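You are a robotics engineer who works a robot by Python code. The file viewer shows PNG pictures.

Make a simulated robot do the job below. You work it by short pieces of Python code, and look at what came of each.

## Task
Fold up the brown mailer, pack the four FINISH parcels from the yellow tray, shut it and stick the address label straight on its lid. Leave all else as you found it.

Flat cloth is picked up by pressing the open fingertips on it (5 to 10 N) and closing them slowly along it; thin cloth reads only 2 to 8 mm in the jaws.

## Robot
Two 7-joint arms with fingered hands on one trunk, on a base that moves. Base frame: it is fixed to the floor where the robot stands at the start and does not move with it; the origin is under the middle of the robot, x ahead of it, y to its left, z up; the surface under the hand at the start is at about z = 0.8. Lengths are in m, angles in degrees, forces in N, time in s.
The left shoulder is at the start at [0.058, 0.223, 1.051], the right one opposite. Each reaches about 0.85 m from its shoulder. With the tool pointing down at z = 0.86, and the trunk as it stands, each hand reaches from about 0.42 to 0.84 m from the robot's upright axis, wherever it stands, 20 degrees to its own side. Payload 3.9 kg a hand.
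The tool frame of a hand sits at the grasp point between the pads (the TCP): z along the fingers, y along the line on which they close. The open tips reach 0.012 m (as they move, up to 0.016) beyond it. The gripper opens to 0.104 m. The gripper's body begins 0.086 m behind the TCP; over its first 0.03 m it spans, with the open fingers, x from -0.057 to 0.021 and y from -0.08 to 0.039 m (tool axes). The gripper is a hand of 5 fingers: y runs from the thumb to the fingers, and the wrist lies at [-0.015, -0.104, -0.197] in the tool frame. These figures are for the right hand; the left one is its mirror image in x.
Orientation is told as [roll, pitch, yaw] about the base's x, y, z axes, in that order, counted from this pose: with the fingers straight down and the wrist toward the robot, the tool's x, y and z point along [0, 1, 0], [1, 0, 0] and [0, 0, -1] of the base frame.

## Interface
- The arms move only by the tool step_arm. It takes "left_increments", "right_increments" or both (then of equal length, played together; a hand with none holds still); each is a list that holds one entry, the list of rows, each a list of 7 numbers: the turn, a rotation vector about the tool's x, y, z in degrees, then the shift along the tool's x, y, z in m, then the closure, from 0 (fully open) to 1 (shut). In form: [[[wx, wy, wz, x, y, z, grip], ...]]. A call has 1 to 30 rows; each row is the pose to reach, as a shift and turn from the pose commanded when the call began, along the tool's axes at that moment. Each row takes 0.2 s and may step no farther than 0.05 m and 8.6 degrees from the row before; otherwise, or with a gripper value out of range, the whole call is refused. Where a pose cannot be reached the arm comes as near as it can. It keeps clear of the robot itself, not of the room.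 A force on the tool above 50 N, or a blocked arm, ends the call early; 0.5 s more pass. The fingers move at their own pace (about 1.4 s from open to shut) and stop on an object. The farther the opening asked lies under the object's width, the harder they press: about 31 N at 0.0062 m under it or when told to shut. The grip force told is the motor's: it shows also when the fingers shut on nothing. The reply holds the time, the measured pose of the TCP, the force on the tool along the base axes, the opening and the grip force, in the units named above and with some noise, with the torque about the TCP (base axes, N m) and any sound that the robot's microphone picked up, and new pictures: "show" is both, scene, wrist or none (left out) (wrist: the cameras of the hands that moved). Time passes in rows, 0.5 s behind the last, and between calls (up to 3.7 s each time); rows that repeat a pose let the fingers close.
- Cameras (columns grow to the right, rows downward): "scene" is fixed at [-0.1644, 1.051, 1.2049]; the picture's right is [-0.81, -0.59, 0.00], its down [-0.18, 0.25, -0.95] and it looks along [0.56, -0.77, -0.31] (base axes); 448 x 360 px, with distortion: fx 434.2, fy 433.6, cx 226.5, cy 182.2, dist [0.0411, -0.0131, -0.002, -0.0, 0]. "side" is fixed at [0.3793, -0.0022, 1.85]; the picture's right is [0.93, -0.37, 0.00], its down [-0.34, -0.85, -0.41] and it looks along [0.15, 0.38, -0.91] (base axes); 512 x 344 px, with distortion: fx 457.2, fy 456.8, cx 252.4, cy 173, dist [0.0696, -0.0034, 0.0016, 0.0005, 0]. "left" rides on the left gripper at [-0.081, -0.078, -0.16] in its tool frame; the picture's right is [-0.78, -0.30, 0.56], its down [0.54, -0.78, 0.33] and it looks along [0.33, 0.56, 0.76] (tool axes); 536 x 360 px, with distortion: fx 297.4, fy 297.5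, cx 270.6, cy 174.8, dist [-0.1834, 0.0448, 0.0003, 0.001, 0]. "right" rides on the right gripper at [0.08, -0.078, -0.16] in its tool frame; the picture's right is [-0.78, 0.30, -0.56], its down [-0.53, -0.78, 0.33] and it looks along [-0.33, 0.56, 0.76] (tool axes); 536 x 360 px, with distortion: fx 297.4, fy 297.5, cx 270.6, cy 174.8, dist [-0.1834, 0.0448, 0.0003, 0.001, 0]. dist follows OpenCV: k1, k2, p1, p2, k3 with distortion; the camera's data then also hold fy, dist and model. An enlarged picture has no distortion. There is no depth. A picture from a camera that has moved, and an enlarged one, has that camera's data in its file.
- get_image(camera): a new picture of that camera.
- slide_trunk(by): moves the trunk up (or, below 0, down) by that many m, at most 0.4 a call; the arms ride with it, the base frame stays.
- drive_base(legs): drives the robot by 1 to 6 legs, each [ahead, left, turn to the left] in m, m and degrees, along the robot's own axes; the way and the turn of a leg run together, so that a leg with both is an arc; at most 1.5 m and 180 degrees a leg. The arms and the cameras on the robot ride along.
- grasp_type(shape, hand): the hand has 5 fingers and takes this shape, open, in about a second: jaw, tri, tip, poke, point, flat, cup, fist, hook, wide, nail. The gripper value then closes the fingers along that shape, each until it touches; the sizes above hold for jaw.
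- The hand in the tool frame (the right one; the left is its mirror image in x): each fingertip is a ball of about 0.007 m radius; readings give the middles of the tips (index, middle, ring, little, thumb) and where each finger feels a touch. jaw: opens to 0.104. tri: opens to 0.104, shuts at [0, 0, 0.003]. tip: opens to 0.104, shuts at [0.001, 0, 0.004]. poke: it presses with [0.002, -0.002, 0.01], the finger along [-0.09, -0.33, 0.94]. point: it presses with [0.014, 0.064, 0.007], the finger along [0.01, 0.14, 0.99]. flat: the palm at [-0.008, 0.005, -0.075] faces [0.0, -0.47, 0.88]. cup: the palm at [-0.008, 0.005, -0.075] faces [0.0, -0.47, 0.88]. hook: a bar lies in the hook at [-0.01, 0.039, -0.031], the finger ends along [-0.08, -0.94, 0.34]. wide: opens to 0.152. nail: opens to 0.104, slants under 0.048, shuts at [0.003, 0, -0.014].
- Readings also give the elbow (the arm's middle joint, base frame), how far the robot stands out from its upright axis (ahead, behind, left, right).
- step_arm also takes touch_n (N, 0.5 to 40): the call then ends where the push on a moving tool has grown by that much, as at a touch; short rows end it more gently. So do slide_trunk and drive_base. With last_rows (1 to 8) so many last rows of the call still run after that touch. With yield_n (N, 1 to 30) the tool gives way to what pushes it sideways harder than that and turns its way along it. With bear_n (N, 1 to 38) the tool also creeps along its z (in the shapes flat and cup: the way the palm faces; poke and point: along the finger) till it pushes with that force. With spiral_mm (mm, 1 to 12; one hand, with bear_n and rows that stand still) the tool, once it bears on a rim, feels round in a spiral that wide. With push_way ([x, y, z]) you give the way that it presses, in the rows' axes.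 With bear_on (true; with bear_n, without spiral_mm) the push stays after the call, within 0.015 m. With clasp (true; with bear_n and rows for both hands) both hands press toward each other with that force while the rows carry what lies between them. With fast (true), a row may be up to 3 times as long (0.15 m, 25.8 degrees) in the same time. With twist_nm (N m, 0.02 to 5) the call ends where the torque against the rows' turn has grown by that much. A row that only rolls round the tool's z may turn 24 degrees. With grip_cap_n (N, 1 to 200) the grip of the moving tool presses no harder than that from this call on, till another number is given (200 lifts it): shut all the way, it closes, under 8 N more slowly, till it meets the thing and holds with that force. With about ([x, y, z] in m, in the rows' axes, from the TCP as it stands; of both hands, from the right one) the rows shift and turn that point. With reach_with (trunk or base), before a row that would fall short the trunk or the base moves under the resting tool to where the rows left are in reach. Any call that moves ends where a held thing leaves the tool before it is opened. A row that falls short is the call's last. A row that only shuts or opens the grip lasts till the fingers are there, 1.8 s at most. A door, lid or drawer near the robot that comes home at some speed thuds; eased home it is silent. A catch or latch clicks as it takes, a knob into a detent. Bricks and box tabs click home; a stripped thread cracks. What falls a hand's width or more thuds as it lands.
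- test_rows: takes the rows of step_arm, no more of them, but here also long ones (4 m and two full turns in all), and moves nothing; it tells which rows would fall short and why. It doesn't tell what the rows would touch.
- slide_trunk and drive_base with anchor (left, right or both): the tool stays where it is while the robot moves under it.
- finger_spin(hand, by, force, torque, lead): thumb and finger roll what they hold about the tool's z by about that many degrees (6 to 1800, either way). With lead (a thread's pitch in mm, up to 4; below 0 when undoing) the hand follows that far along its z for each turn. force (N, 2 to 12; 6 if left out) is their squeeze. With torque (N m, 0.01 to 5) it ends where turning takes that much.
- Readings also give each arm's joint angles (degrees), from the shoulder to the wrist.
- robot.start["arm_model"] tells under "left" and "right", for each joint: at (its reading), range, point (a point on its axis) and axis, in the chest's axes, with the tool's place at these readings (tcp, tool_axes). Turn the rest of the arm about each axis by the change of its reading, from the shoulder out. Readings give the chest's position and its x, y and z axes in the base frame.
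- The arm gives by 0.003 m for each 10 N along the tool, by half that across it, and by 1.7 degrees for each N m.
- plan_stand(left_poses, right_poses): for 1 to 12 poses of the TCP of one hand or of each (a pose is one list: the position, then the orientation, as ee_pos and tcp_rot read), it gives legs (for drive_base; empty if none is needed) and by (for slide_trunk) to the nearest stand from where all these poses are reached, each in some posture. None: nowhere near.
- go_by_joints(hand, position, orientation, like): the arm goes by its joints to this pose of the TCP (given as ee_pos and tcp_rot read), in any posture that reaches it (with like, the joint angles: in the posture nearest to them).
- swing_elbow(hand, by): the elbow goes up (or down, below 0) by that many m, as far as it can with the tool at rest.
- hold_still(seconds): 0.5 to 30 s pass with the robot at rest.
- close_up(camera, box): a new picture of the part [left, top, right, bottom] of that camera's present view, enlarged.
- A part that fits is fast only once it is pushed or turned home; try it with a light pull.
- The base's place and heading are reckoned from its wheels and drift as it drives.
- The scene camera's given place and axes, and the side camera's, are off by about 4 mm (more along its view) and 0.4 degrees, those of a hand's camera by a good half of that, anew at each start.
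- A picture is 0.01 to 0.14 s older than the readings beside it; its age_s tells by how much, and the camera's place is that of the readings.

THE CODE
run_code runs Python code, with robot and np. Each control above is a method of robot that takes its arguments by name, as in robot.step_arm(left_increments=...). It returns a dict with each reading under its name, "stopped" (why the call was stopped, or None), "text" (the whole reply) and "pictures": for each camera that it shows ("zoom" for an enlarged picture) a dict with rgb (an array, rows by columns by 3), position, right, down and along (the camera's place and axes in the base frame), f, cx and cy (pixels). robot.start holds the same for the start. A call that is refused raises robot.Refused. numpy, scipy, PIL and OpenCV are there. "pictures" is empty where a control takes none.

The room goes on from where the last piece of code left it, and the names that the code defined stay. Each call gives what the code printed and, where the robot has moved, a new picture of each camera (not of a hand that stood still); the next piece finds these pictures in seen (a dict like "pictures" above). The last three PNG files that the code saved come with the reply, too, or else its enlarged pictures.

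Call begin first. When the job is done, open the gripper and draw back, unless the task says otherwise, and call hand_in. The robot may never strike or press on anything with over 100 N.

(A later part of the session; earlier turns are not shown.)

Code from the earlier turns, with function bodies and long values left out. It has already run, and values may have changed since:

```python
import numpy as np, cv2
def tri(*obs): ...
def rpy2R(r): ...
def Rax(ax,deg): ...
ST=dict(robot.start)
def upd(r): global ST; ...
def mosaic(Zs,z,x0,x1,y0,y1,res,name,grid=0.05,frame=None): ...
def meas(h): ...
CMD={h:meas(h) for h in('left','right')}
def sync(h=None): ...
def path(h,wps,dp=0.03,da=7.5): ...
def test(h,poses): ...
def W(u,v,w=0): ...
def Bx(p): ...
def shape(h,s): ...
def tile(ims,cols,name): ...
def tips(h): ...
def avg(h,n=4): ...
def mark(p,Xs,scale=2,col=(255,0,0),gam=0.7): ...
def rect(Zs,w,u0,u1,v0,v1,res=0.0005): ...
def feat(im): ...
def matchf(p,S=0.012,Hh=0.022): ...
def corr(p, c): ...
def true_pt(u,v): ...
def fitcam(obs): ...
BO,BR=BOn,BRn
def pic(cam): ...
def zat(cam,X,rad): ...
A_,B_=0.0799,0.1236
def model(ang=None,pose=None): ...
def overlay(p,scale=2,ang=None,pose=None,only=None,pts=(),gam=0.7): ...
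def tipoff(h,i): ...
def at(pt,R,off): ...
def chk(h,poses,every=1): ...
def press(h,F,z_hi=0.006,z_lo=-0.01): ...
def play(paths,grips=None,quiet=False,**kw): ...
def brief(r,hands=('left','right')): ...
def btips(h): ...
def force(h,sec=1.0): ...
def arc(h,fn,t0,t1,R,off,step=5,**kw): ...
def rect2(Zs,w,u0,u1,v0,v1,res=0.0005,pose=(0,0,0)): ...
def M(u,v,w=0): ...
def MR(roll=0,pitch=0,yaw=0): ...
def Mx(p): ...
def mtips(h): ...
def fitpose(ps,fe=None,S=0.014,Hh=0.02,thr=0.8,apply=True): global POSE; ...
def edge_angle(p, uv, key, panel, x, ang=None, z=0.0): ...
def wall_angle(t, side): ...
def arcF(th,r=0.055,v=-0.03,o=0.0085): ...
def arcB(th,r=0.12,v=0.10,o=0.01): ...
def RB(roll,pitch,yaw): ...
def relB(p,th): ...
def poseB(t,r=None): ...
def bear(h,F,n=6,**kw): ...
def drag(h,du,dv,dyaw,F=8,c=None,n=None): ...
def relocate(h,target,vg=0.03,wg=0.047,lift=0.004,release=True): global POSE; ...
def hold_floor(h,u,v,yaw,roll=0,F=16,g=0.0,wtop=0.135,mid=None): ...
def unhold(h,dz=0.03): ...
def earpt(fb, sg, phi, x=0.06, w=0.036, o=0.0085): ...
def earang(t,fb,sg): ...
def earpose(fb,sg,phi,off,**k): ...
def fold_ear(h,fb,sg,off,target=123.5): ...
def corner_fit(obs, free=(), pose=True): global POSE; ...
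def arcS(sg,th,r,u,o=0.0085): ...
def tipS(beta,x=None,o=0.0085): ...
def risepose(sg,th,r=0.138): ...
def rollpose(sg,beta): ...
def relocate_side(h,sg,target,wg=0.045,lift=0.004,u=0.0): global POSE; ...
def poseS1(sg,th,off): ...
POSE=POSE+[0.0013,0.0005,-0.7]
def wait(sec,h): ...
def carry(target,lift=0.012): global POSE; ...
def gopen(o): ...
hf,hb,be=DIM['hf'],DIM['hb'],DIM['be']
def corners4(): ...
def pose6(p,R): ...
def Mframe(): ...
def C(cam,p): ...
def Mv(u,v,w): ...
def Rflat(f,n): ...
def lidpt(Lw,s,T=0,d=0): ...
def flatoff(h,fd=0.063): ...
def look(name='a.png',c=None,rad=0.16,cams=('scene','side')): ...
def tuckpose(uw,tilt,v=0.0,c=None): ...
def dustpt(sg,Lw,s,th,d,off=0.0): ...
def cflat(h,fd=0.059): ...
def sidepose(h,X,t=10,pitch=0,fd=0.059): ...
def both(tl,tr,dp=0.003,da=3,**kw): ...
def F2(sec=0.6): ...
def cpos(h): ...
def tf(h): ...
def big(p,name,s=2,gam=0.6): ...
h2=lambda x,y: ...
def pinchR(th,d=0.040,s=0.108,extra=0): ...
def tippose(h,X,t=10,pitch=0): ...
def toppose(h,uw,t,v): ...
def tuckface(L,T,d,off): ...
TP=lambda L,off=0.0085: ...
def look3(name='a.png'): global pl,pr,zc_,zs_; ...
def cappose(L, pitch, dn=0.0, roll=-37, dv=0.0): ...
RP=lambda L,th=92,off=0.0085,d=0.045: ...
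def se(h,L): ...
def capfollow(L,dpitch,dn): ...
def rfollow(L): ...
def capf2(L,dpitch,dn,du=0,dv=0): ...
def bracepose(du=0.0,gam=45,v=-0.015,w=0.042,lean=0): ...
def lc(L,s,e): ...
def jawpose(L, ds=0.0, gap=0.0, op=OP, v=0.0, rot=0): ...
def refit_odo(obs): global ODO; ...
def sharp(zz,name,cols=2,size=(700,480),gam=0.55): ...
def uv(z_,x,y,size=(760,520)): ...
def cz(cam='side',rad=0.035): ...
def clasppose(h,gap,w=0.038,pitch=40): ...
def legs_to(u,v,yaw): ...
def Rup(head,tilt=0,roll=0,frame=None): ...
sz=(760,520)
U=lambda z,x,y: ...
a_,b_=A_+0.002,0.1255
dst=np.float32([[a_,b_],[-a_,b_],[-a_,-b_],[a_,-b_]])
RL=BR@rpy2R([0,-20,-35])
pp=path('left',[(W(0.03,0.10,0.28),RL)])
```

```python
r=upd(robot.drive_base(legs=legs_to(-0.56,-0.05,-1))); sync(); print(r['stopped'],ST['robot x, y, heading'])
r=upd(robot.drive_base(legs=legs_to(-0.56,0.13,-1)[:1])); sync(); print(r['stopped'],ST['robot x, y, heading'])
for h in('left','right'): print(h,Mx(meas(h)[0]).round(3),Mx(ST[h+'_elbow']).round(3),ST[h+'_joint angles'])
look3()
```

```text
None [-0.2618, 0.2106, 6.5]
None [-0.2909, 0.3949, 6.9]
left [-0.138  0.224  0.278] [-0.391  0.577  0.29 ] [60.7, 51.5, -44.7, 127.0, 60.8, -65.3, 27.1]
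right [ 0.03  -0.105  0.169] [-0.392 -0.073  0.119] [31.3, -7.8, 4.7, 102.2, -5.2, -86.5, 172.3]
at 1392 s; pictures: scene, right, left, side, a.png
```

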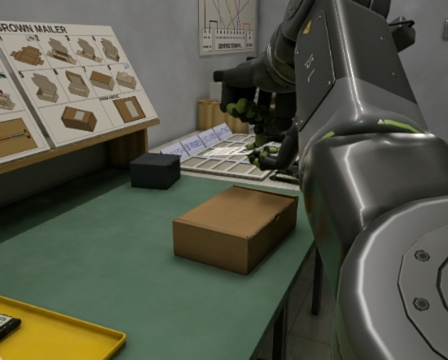

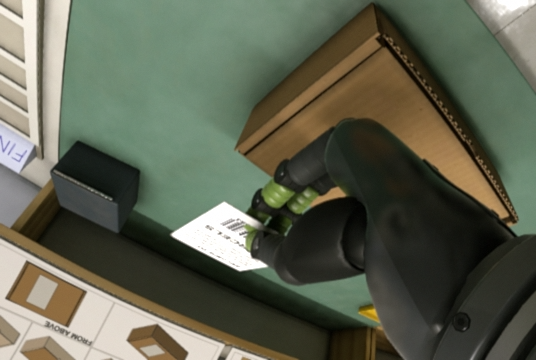

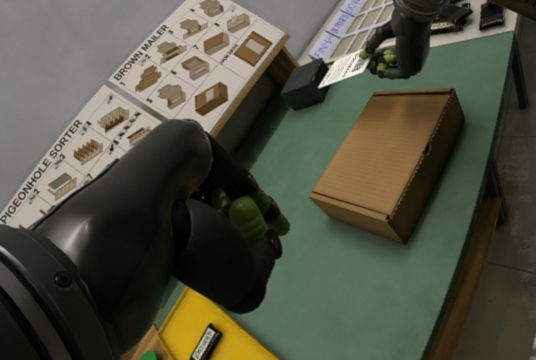

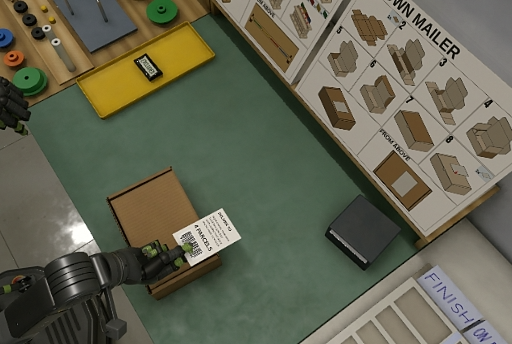

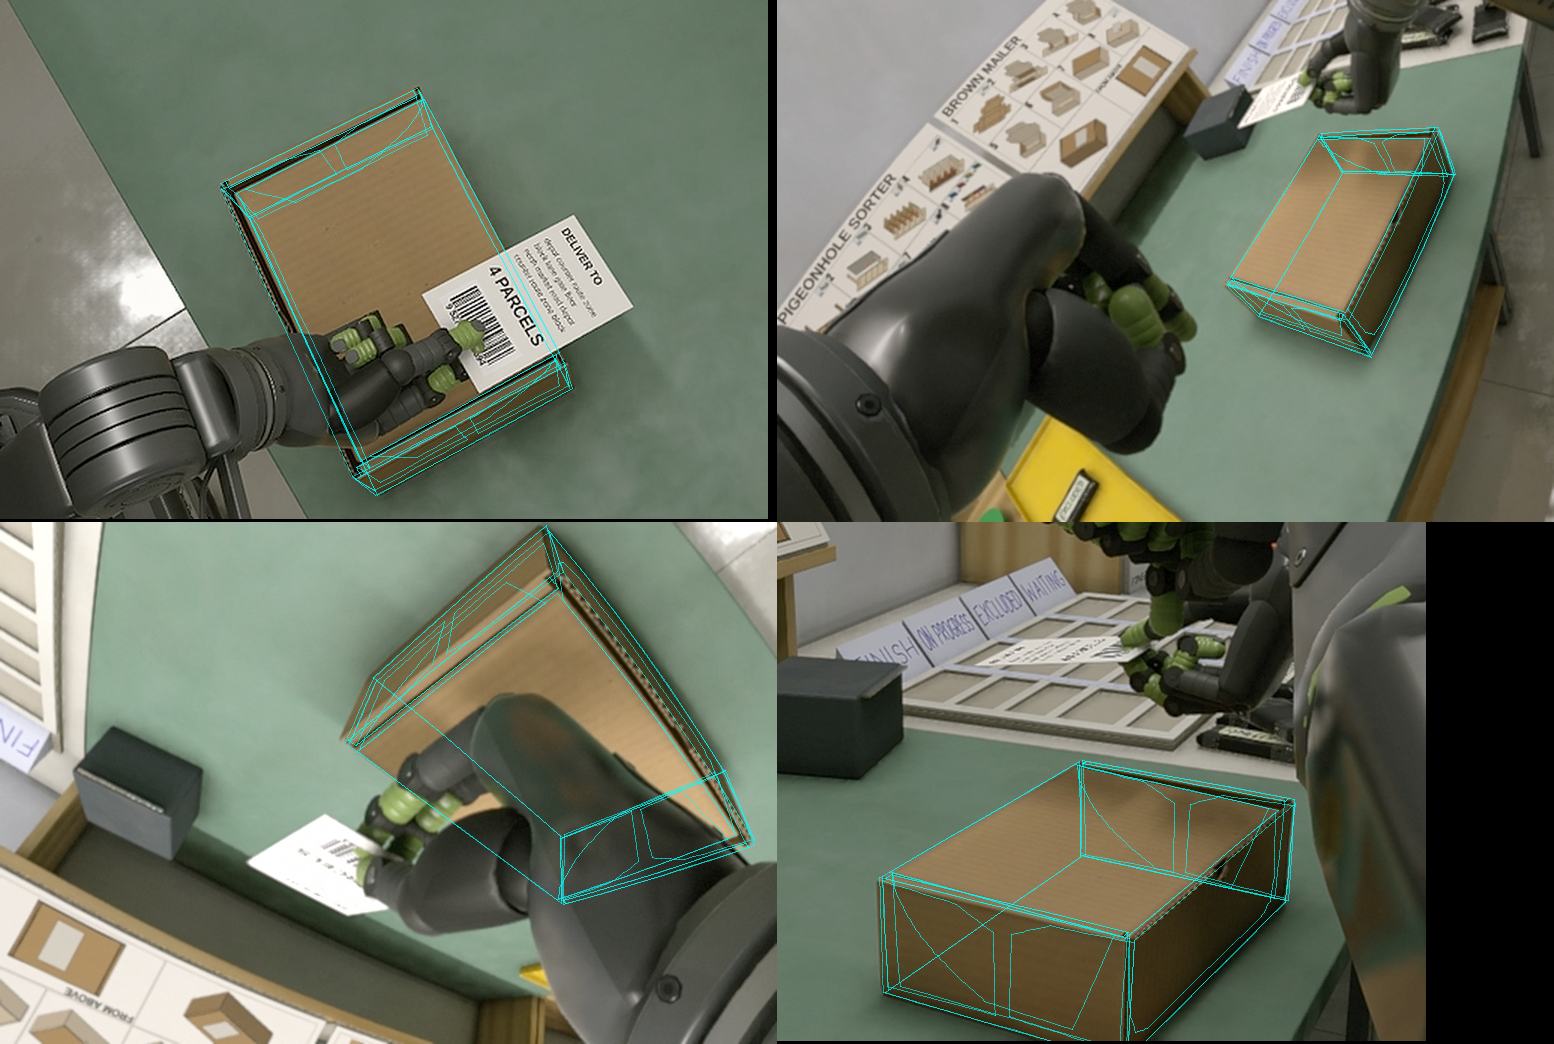

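```python
RR=Rup(0,18,0,Mframe()[1])
pr_=path('right',[(M(-0.02,-0.06,0.16),Rup(0,14,0,Mframe()[1])),(M(-0.0394,-0.025,0.126),RR)],0.015,4)
print(test('right',pr_+[(M(-0.0394,-0.025,0.105),RR),(M(-0.07,-0.025,0.105),RR),(M(-0.10,-0.025,0.14),RR)]))
RL=MR(0,-20,-50)
pl_=path('left',[(M(0.0,0.12,0.2),RL),(M(0.045,-0.02,0.15),RL),(M(0.045,-0.02,0.085),RL),(M(-0.045,-0.02,0.085),RL),(M(0.05,-0.05,0.085),RL)])
print(len(pl_),test('left',pl_))
```

```text
right hand would fall short: row 3, 4, 5, 6, 7, 8, 9, 10, 11, 12 (row 3: the arm would meet the robot's body; short by 0.009 m and 1.0 degrees; another posture of the arm reaches the last pose; with reach_with the robot looks for a place from which the rows are in reach)
right fingertips at the last pose, as now bent (base frame): [[0.212, 0.308, 0.936], [0.209, 0.324, 0.935], [0.146, 0.333, 0.964], [0.14, 0.344, 0.967], [0.214, 0.316, 0.945]]
23 every row is in reach
left fingertips at the last pose, as now bent (base frame): [[0.359, 0.304, 0.882], [0.352, 0.326, 0.928], [0.359, 0.341, 0.934], [0.365, 0.353, 0.939], [0.344, 0.313, 0.923]]
at 1392 s; pictures: scene, side
```

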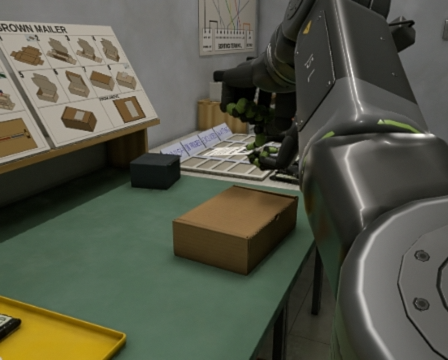

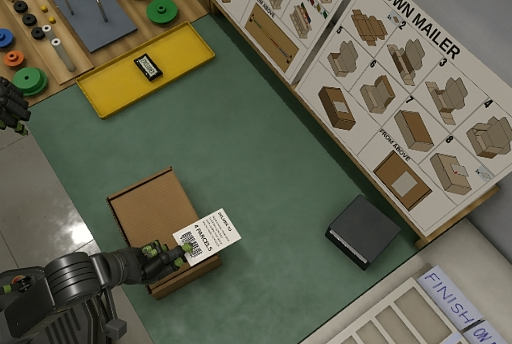

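```python
def virt(stand,pose):
    x,y,hd=ST['robot x, y, heading']
    Rc=Rax([0,0,1],hd); oc=np.array([x,y,0.])
    Rn=Rax([0,0,1],stand[2]+8.01); on=W(stand[0],stand[1],0); on[2]=0
    D=Rc@Rn.T
    return (oc+D@(pose[0]-on),D@pose[1])
def vt(h,stand,poses):
    t=test(h,path(h,[virt(stand,p) for p in poses],0.04,8)).split('\n')[0]
    return 'ok' if t.startswith('every') else t[22:150]
TRs=[(M(-0.0394,-0.025,0.135),RR),(M(-0.0394,-0.025,0.105),RR),(M(-0.07,-0.025,0.105),RR),(M(-0.09,-0.025,0.14),RR)]
for stand in [(-0.6,0.17,-1),(-0.6,0.2,-10),(-0.56,0.2,-10),(-0.56,0.2,-20),(-0.56,0.15,-15),(-0.6,0.15,-15),(-0.56,0.25,-20),(-0.63,0.21,-1),(-0.53,0.25,-30)]:
    RL=MR(0,-25,-45)
    print(stand,'R:',vt('right',stand,TRs),'| L:',vt('left',stand,[(M(0.045,-0.02,0.15),RL),(M(0.045,-0.02,0.08),RL)]))
```

```text
(-0.6, 0.17, -1) R: short: row 2, 3, 4, 5, 6 (row 2: the arm would meet the robot's body; short by 0.03 m and 5.0 degrees; another posture of the ar | L: ok
(-0.6, 0.2, -10) R: short: row 2, 3, 4, 5, 6, 7 (row 2: the arm would meet the robot's body; short by 0.011 m and 1.0 degrees; another posture of th | L: ok
(-0.56, 0.2, -10) R: short: row 2, 3, 4, 5, 6, 7 (row 2: the arm would meet the robot's body; short by 0.016 m and 2.0 degrees; another posture of th | L: ok
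(-0.56, 0.2, -20) R: short: row 3, 4, 5, 6, 7, 8, 9, 10 (row 3: the arm would meet the robot's body; short by 0.026 m and 2.0 degrees; another postur | L: ok
(-0.56, 0.15, -15) R: short: row 2, 3, 4, 5, 6, 7, 8, 9, 10 (row 2: the arm would meet the robot's body; short by 0.013 m and 1.0 degrees; another pos | L: ok
(-0.6, 0.15, -15) R: short: row 2, 3, 4, 5, 6, 7, 8, 9, 10 (row 2: the arm would meet the robot's body; short by 0.013 m and 1.0 degrees; another pos | L: ok
(-0.56, 0.25, -20) R: short: row 5, 6, 7, 8, 9 (row 5: the arm would meet the robot's body; short by 0.016 m and 2.0 degrees; another posture of the a | L: ok
(-0.63, 0.21, -1) R: ok | L: hort: row 11, 12, 13 (row 11: joint 2 at its end (1 is at the shoulder); short by 0.024 m and 0.0 degrees; the last pose is in r
(-0.53, 0.25, -30) R: short: row 4, 5, 6, 7, 8, 9, 10, 11 (row 4: the arm would meet the robot's body; short by 0.007 m and 1.0 degrees; another postu | L: ok
at 1392 s; pictures: scene, side
```

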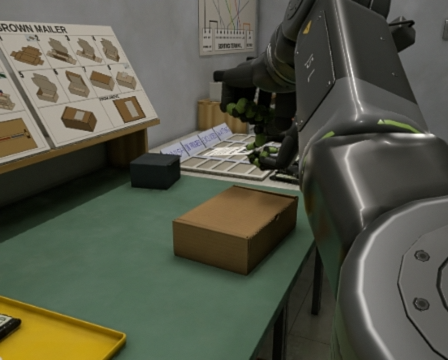

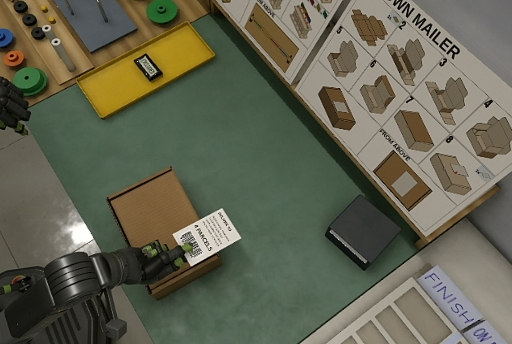

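```python
def virt(stand,pose):
    x,y,hd=ST['robot x, y, heading']
    Rc=Rax([0,0,1],hd); oc=np.array([x,y,0.])
    Rn=Rax([0,0,1],stand[2]+8.01); on=W(stand[0],stand[1],0); on[2]=stand[3]
    D=Rc@Rn.T
    return (oc+D@(pose[0]-on),D@pose[1])
def vt(h,stand,poses):
    t=test(h,path(h,[virt(stand,p) for p in poses],0.04,8)).split('\n')[0]
    return 'ok' if t.startswith('every') else t[t.find('row'):][:110]
for stand in [(-0.61,0.23,-10,0),(-0.6,0.25,-15,0),(-0.62,0.21,-5,0),(-0.6,0.21,-1,0),(-0.58,0.24,-8,0),(-0.61,0.23,-10,-0.06),(-0.62,0.21,-5,-0.06),(-0.6,0.21,-1,-0.06),(-0.6,0.21,-5,0.04),(-0.6,0.27,-20,0)]:
    RL=MR(0,-35,-40)
    print(stand,'R:',vt('right',stand,TRs),'| L:',vt('left',stand,[(M(0.045,-0.02,0.15),RL),(M(0.045,-0.02,0.08),RL)]))
```

```text
(-0.61, 0.23, -10, 0) R: row 5, 6, 7 (row 5: the arm would meet the robot's body; short by 0.01 m and 0.0 degrees; another posture of t | L: ok
(-0.6, 0.25, -15, 0) R: ok | L: ok
(-0.62, 0.21, -5, 0) R: row 3, 4, 5, 6 (row 3: the arm would meet the robot's body; short by 0.019 m and 0.0 degrees; another posture  | L: ok
(-0.6, 0.21, -1, 0) R: row 4, 5, 6 (row 4: the arm would meet the robot's body; short by 0.026 m and 0.0 degrees; another posture of  | L: ok
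(-0.58, 0.24, -8, 0) R: ok | L: ok
(-0.61, 0.23, -10, -0.06) R: ok | L: ok
(-0.62, 0.21, -5, -0.06) R: ok | L: ok
(-0.6, 0.21, -1, -0.06) R: ok | L: ok
(-0.6, 0.21, -5, 0.04) R: row 3, 4, 5, 6, 7 (row 3: the arm would meet the robot's body; short by 0.019 m and 2.0 degrees; another postu | L: ok
(-0.6, 0.27, -20, 0) R: ok | L: ok
at 1392 s; pictures: scene, side
```

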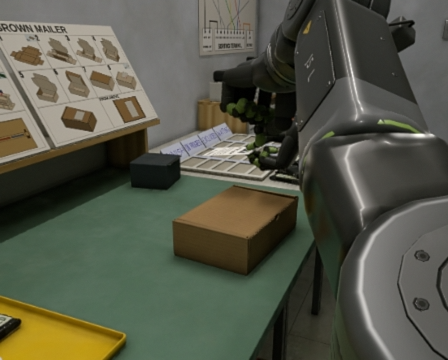

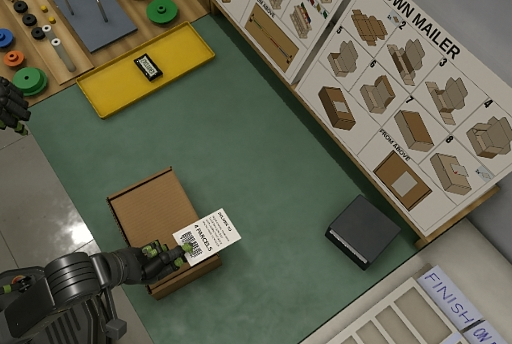

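```python
RL=MR(0,-35,-35)
pl_=path('left',[(M(0.02,0.13,0.27),RL)]); print(test('left',pl_).split('\n')[0])
pr_=path('right',[(M(0.03,-0.105,0.215),None)]); print(test('right',pr_).split('\n')[0])
play({'left':pl_,'right':pr_})
print(Bx(ST['left_elbow']).round(3))
r=upd(robot.drive_base(legs=legs_to(-0.59,0.23,-7))); sync(); print(r['stopped'],ST['robot x, y, heading'])
r=upd(robot.slide_trunk(by=-0.05)); sync(); print(r['stopped'])
for h in('left','right'): print(h,Mx(meas(h)[0]).round(3),Mx(ST[h+'_elbow']).round(3),ST[h+'_joint angles'])
look3()
```

```text
every row is in reach
every row is in reach
  # ['right_touch: [[0.0073, -0.0023, 0.0026], [-0.0096, -0.0018, 0.0026], -, -, [-0.0016, -0.0022, 0.0019]]']
t=1393.9 stop=None
  left: box=[0.0486, 0.1364, 0.2719] rpy=[-0.1, -34.8, -37.0] F=[0.4, 0.0, 0.3] open=0.0 gf=0.0 q=[61, 27, -50, 98, 39, -48, 23]
  right: box=[0.0526, -0.0995, 0.2143] rpy=[1.6, 81.9, -177.9] F=[0.3, 0.6, 0.1] open=0.0 gf=12.0 q=[36, -8, 5, 104, -6, -94, 172]
[-0.272  0.486  0.249]
None [-0.3349, 0.4862, 0.6]
None
left [-0.017  0.161  0.221] [-0.308  0.508  0.164] [56.3, 22.2, -39.2, 100.9, 37.2, -54.8, 15.9]
right [-0.031 -0.074  0.165] [-0.416  0.     0.08 ] [37.7, -8.0, 4.1, 107.0, -6.0, -95.5, 172.4]
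at 1398 s; pictures: scene, right, left, side, a.png
```

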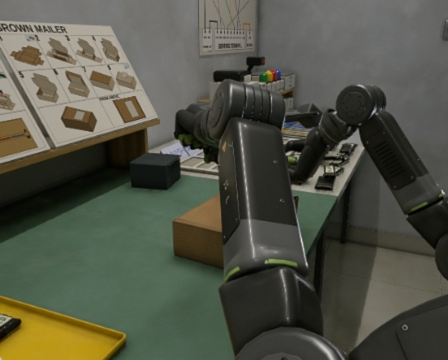

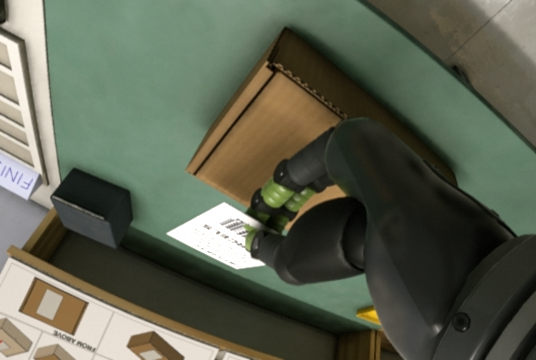

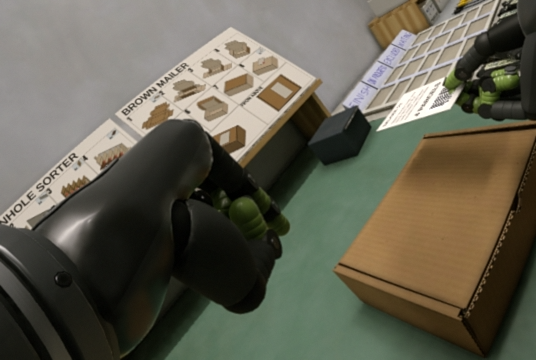

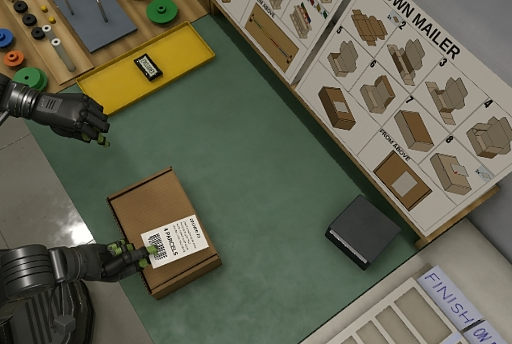

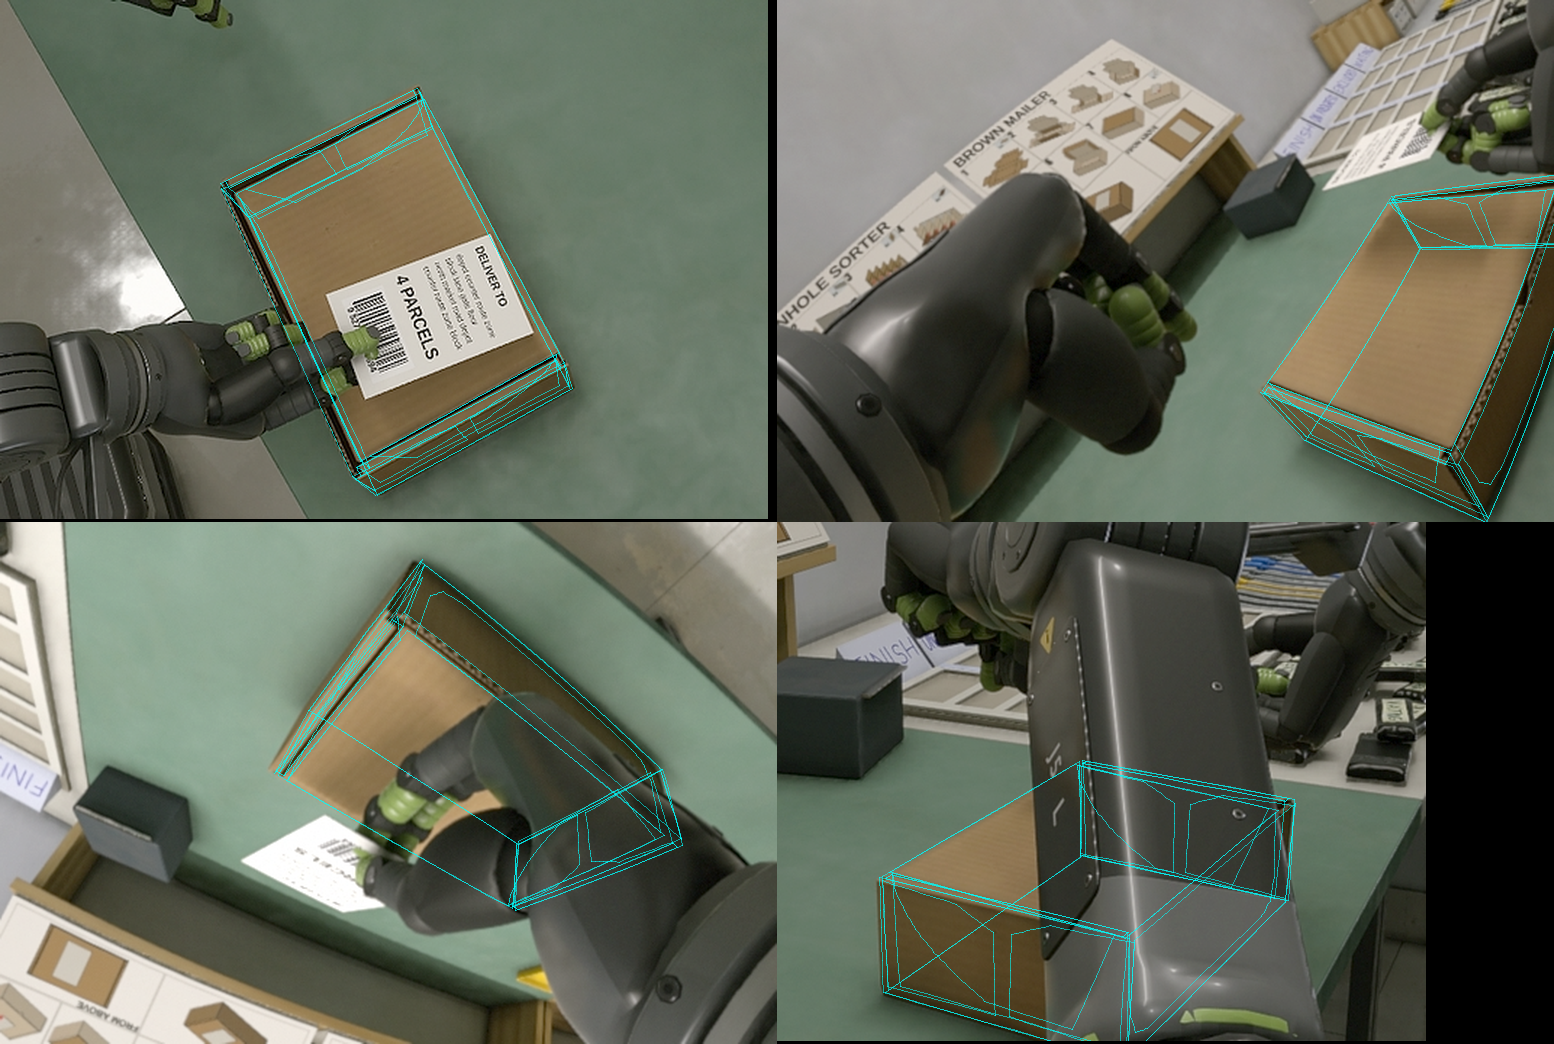

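```python
RR=Rup(0,17,0,Mframe()[1])
pr_=path('right',[(M(-0.0394,-0.025,0.135),RR)],0.008,2); t=test('right',pr_+[(M(-0.0394,-0.025,0.105),RR),(M(-0.07,-0.025,0.105),RR),(M(-0.09,-0.025,0.14),RR)]).split('\n')[0]; print(t)
RL=MR(0,-35,-40)
pl_=path('left',[(M(0.04,0.09,0.17),RL)],0.015); t2=test('left',pl_+path('left',[(M(0.04,0.09,0.17),RL),(M(0.045,-0.02,0.15),RL),(M(0.045,-0.02,0.08),RL)])[3:]).split('\n')[0]; print(t2)
if t.startswith('every') and t2.startswith('every'):
    play({'left':pl_,'right':pr_})
    c=M(0,-0.02,0.1)
    zA=zat('side',M(0,0,0.08),0.15); zB=pic('scene'); zC=pic('right'); zD=pic('left')
    tile([big(zA,'t.png',1.5),big(zB,'t.png',1.45),big(zC,'t.png',1.45),big(zD,'t.png',1.45)],2,'a.png')
    import os; os.remove('t.png')
```

```text
every row is in reach
every row is in reach
  # ['right_touch: [[0.0069, -0.0016, 0.0031], [-0.008, -0.0013, 0.0022], -, -, [0.0001, -0.0018, 0.0028]]']
t=1400.3 stop=None
  left: box=[0.0683, 0.0969, 0.1687] rpy=[-0.1, -35.1, -42.2] F=[0.3, -0.5, -0.5] open=0.0 gf=0.0 q=[59, 10, -44, 79, 31, -43, 12]
  right: box=[-0.0142, -0.0177, 0.1348] rpy=[0.1, 73.3, 178.2] F=[-1.0, -0.1, -0.6] open=0.0 gf=11.8 q=[38, -12, 1, 104, -9, -102, 172]
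at 1400 s; pictures: scene, right, left, side, a.png
```

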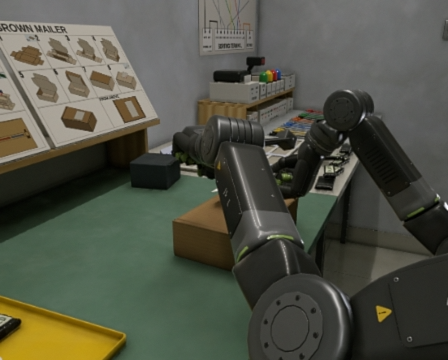

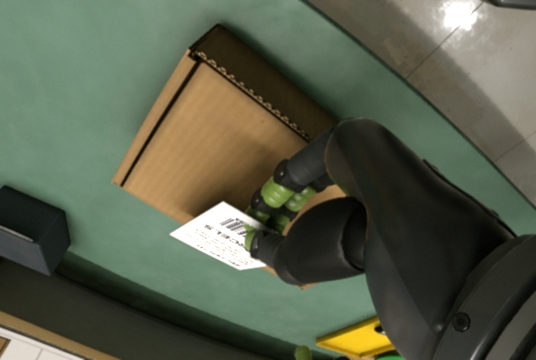

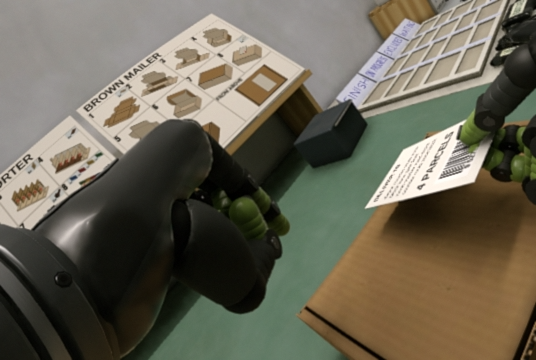

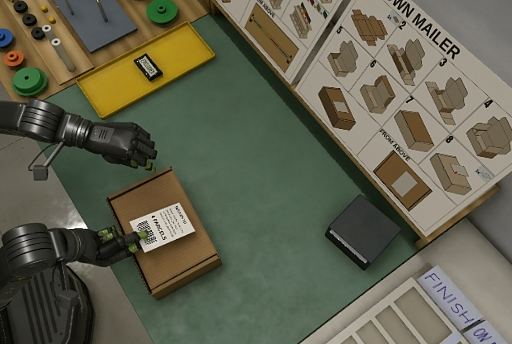

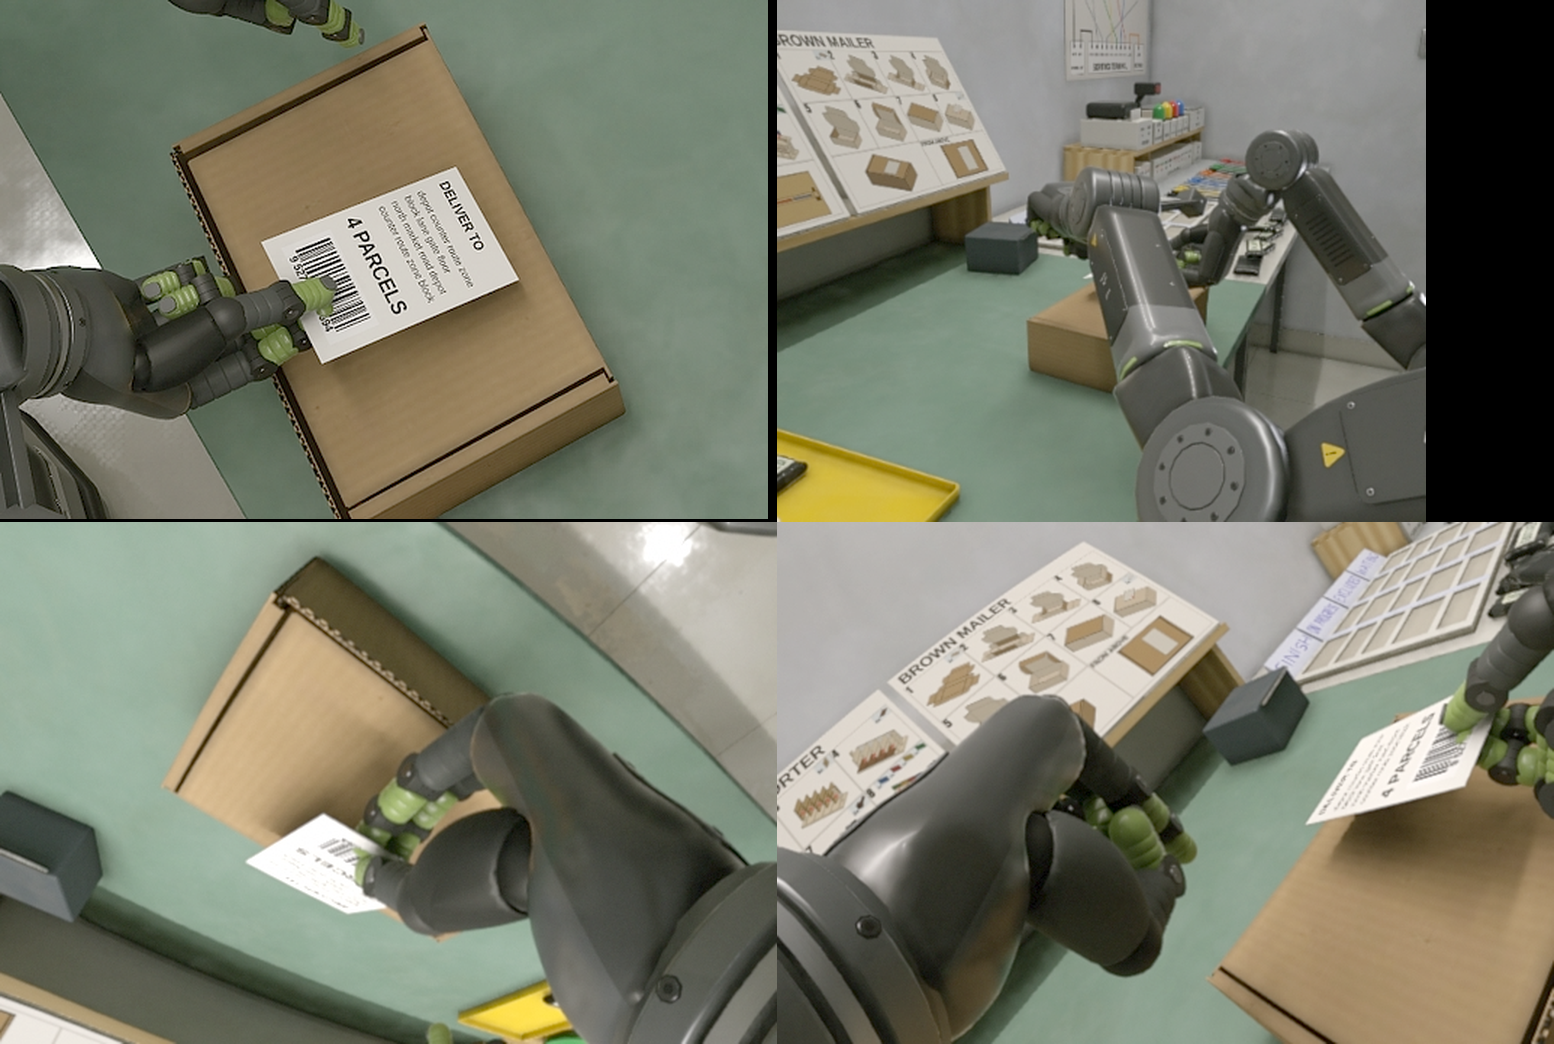

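```python
def s_(x,y,s,ox=0,oy=0): return ((x-ox+0.5)/s-0.5,(y-oy+0.5)/s-0.5)
cR=lambda x,y:s_(x,y,1.45,0,522); cL=lambda x,y:s_(x,y,1.45,777,522); cS=lambda x,y:s_(x,y,1.5)
refit_odo([(zC,'F',(hf,be,0),cR(274,595)),(zC,'B',(hb,-be,0),cR(164,786)),(zD,'B',(hb,be,0),cL(1209,979)),(zD,'B',(hb,-be,0),cL(1397,717))])
zA=zat('side',M(0,0,0.08),0.16)
print(POSE)
tile([overlay(zA,1.5),overlay(zC,1.45),overlay(zD,1.45)],2,'a.png')
zL=zat('side',M(0.0,-0.02,0.12),0.075); zl=zat('left',M(0.0,-0.02,0.12),0.065); zr=zat('right',M(0.0,-0.02,0.12),0.06)
sharp([zL,zl,zr],'b.png',2,sz,gam=0.8)
```

```text
[ 0.0284  0.0028 -0.9315] {} [ 2.2 -0.7  2.2  4.   5.1 -4.  -3.3 -0.6]
[ 0.02835064  0.00276869 -0.93146748]
at 1400 s; pictures: a.png, b.png
```

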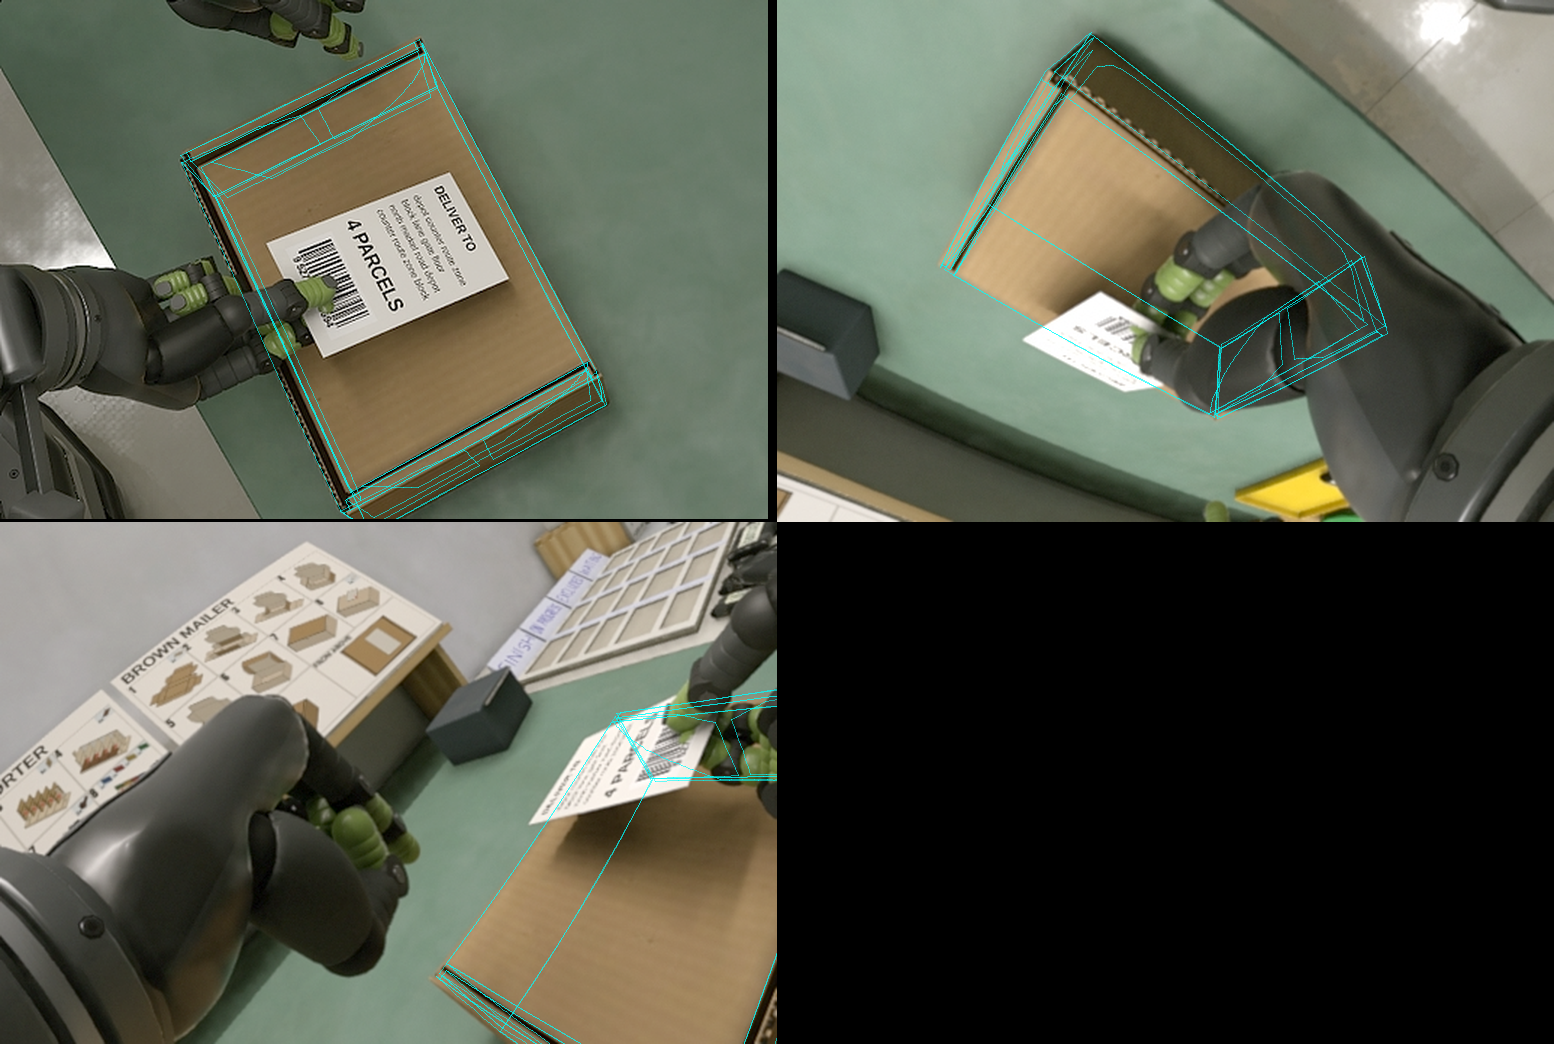

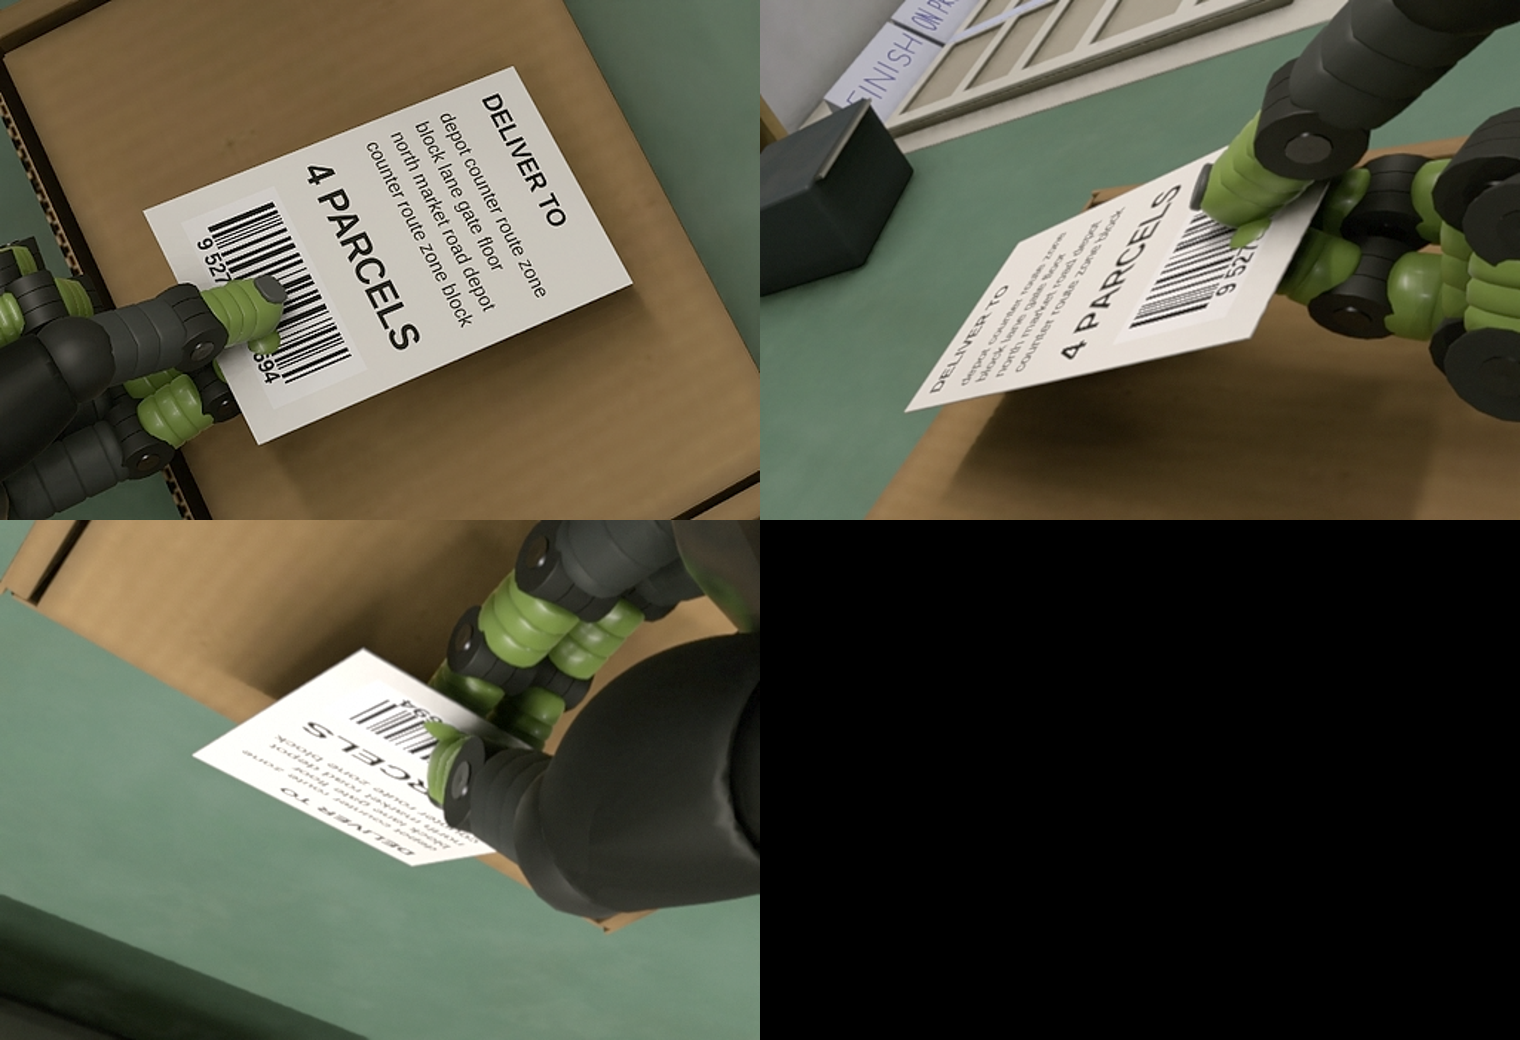

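```python
pts={'FL':[U(zL,513,66),U(zl,904-760,412),U(zr,412,866-520)],
'FR':[U(zL,633,286),U(zl,1018-760,243),U(zr,192,756-520)],
'NR':[U(zL,258,444),U(zr,363,648-520)],
'NL':[U(zL,143,211),U(zl,1249-760,338)],
'pipI':[U(zL,146,461),U(zr,539,553-520)],
'dipI':[U(zL,226,404),U(zr,466,636-520)]}
p,R=meas('right'); LC={}; LM={}
for k,o in pts.items():
    X,res=tri(*o); LC[k]=R.T@(X-p); LM[k]=Mx(X); print(k,Mx(X).round(4),LC[k].round(4),np.round(res,4))
print(Mx(p).round(4))
ang=lambda a,b: np.degrees(np.arctan2((a-b)[1],(a-b)[0]))
print(ang(LM['FL'],LM['NL']),ang(LM['FR'],LM['NR']),ang(LM['FL'],LM['FR'])-90,ang(LM['NL'],LM['NR'])-90)
# box edges as the side camera sees them
zA=zat('side',M(0,0,0.08),0.17)
mosaic([zA],0.075,-0.1,0.1,-0.145,0.145,0.00025,'a.png',grid=0.02,frame=Mframe())
```

```text
FL [0.0589 0.0214 0.1049] [-0.0444 -0.0002  0.1048] [0.0006 0.0006 0.0007]
FR [ 0.0602 -0.0556  0.1054] [ 0.0326 -0.0015  0.1071] [0.0002 0.0006 0.0007]
NR [-0.0495 -0.0559  0.1393] [ 0.0349 -0.0024 -0.0076] [0.0007 0.0007]
NL [-0.0503  0.0207  0.1368] [-0.0418  0.0006 -0.009 ] [0.0013 0.0013]
pipI [-0.0798 -0.0396  0.124 ] [ 0.019   0.0211 -0.0326] [0.0013 0.0013]
dipI [-0.054  -0.0371  0.1261] [ 0.016   0.0117 -0.0084] [0.0006 0.0006]
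[-0.0423 -0.0212  0.1348]
0.36071043204734654 0.17565419506476207 0.9280693647415177 0.6273152857451834
at 1400 s; pictures: a.png
```

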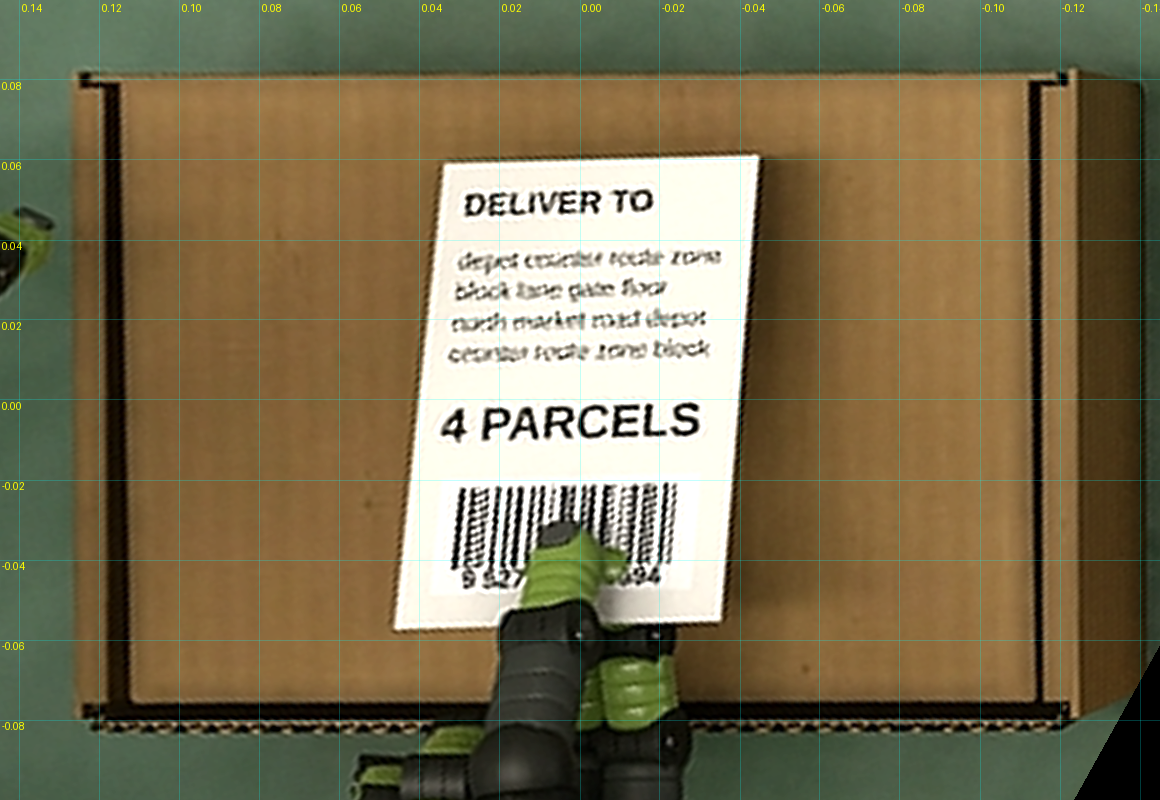

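```python
RR=BR@Rax([0,0,1],POSE[2])@Rax([0,0,1],-0.5)@Rax([0,1,0],13.5)@(BR.T@Rup(0,0,0))
cur=Mframe()[1].T@meas('right')[1]; print(cur.round(3)); print((Mframe()[1].T@RR).round(3))
# label axes now in tool frame
ez=(LC['FL']+LC['FR']-LC['NL']-LC['NR']); ez/=np.linalg.norm(ez); ex=(LC['FR']+LC['NR']-LC['FL']-LC['NL']); ex/=np.linalg.norm(ex)
print(ez.round(4),ex.round(4))
print('cmd',(Mframe()[1].T@CMD['right'][1]).round(3))
# correct from the commanded pose: yaw -0.5, pitch -3.5, roll to level
Rm=Mframe()[1]
roll=np.degrees(np.arctan2((LM['FL']+LM['NL']-LM['FR']-LM['NR'])[2]/2,0.077)); print('roll',roll)
RR=Rm@Rax([0,0,1],-0.5)@Rax([1,0,0],-roll*0.7)@Rax([0,1,0],-3.5)@Rm.T@CMD['right'][1]
pr_=path('right',[(M(-0.0446,-0.023,0.107),RR)],0.004,1)
t=test('right',pr_+[(M(-0.0446,-0.023,0.097),RR),(M(-0.075,-0.023,0.097),RR)]).split('\n')[0]; print(t)
if t.startswith('every'):
    play({'right':pr_},touch_n=2.5)
    zL=zat('side',M(0.0,-0.02,0.09),0.085); zl=zat('left',M(-0.01,-0.02,0.09),0.07); zr=zat('right',M(0.0,-0.02,0.09),0.07)
    sharp([zL,zl,zr],'b.png',2,sz,gam=0.7)
```

```text
[[-0.017 -0.287  0.958]
 [-1.     0.004 -0.016]
 [ 0.001 -0.958 -0.287]]
[[-0.009 -0.233  0.972]
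 [-1.     0.002 -0.008]
 [ 0.    -0.972 -0.233]]
[-2.090e-02  2.000e-04  9.998e-01] [ 0.9993 -0.0273  0.0237]
cmd [[-0.019 -0.292  0.956]
 [-1.     0.005 -0.018]
 [-0.    -0.956 -0.292]]
roll -1.1367908309331027
every row is in reach
  # ['right_touch: [[0.0084, -0.001, 0.0037], [-0.0078, -0.0007, 0.0022], -, -, [-0.0005, -0.0019, 0.0026]]']
t=1402.6 stop=stopped in row 8 (right hand): the force on the tool changed by as muc
  right: box=[-0.0144, -0.019, 0.1103] rpy=[-2.7, 76.2, 175.2] F=[-1.2, -0.1, 0.2] open=0.0 gf=11.5 q=[33, -12, 2, 105, -8, -94, 172]
at 1403 s; pictures: scene, right, side, b.png
```

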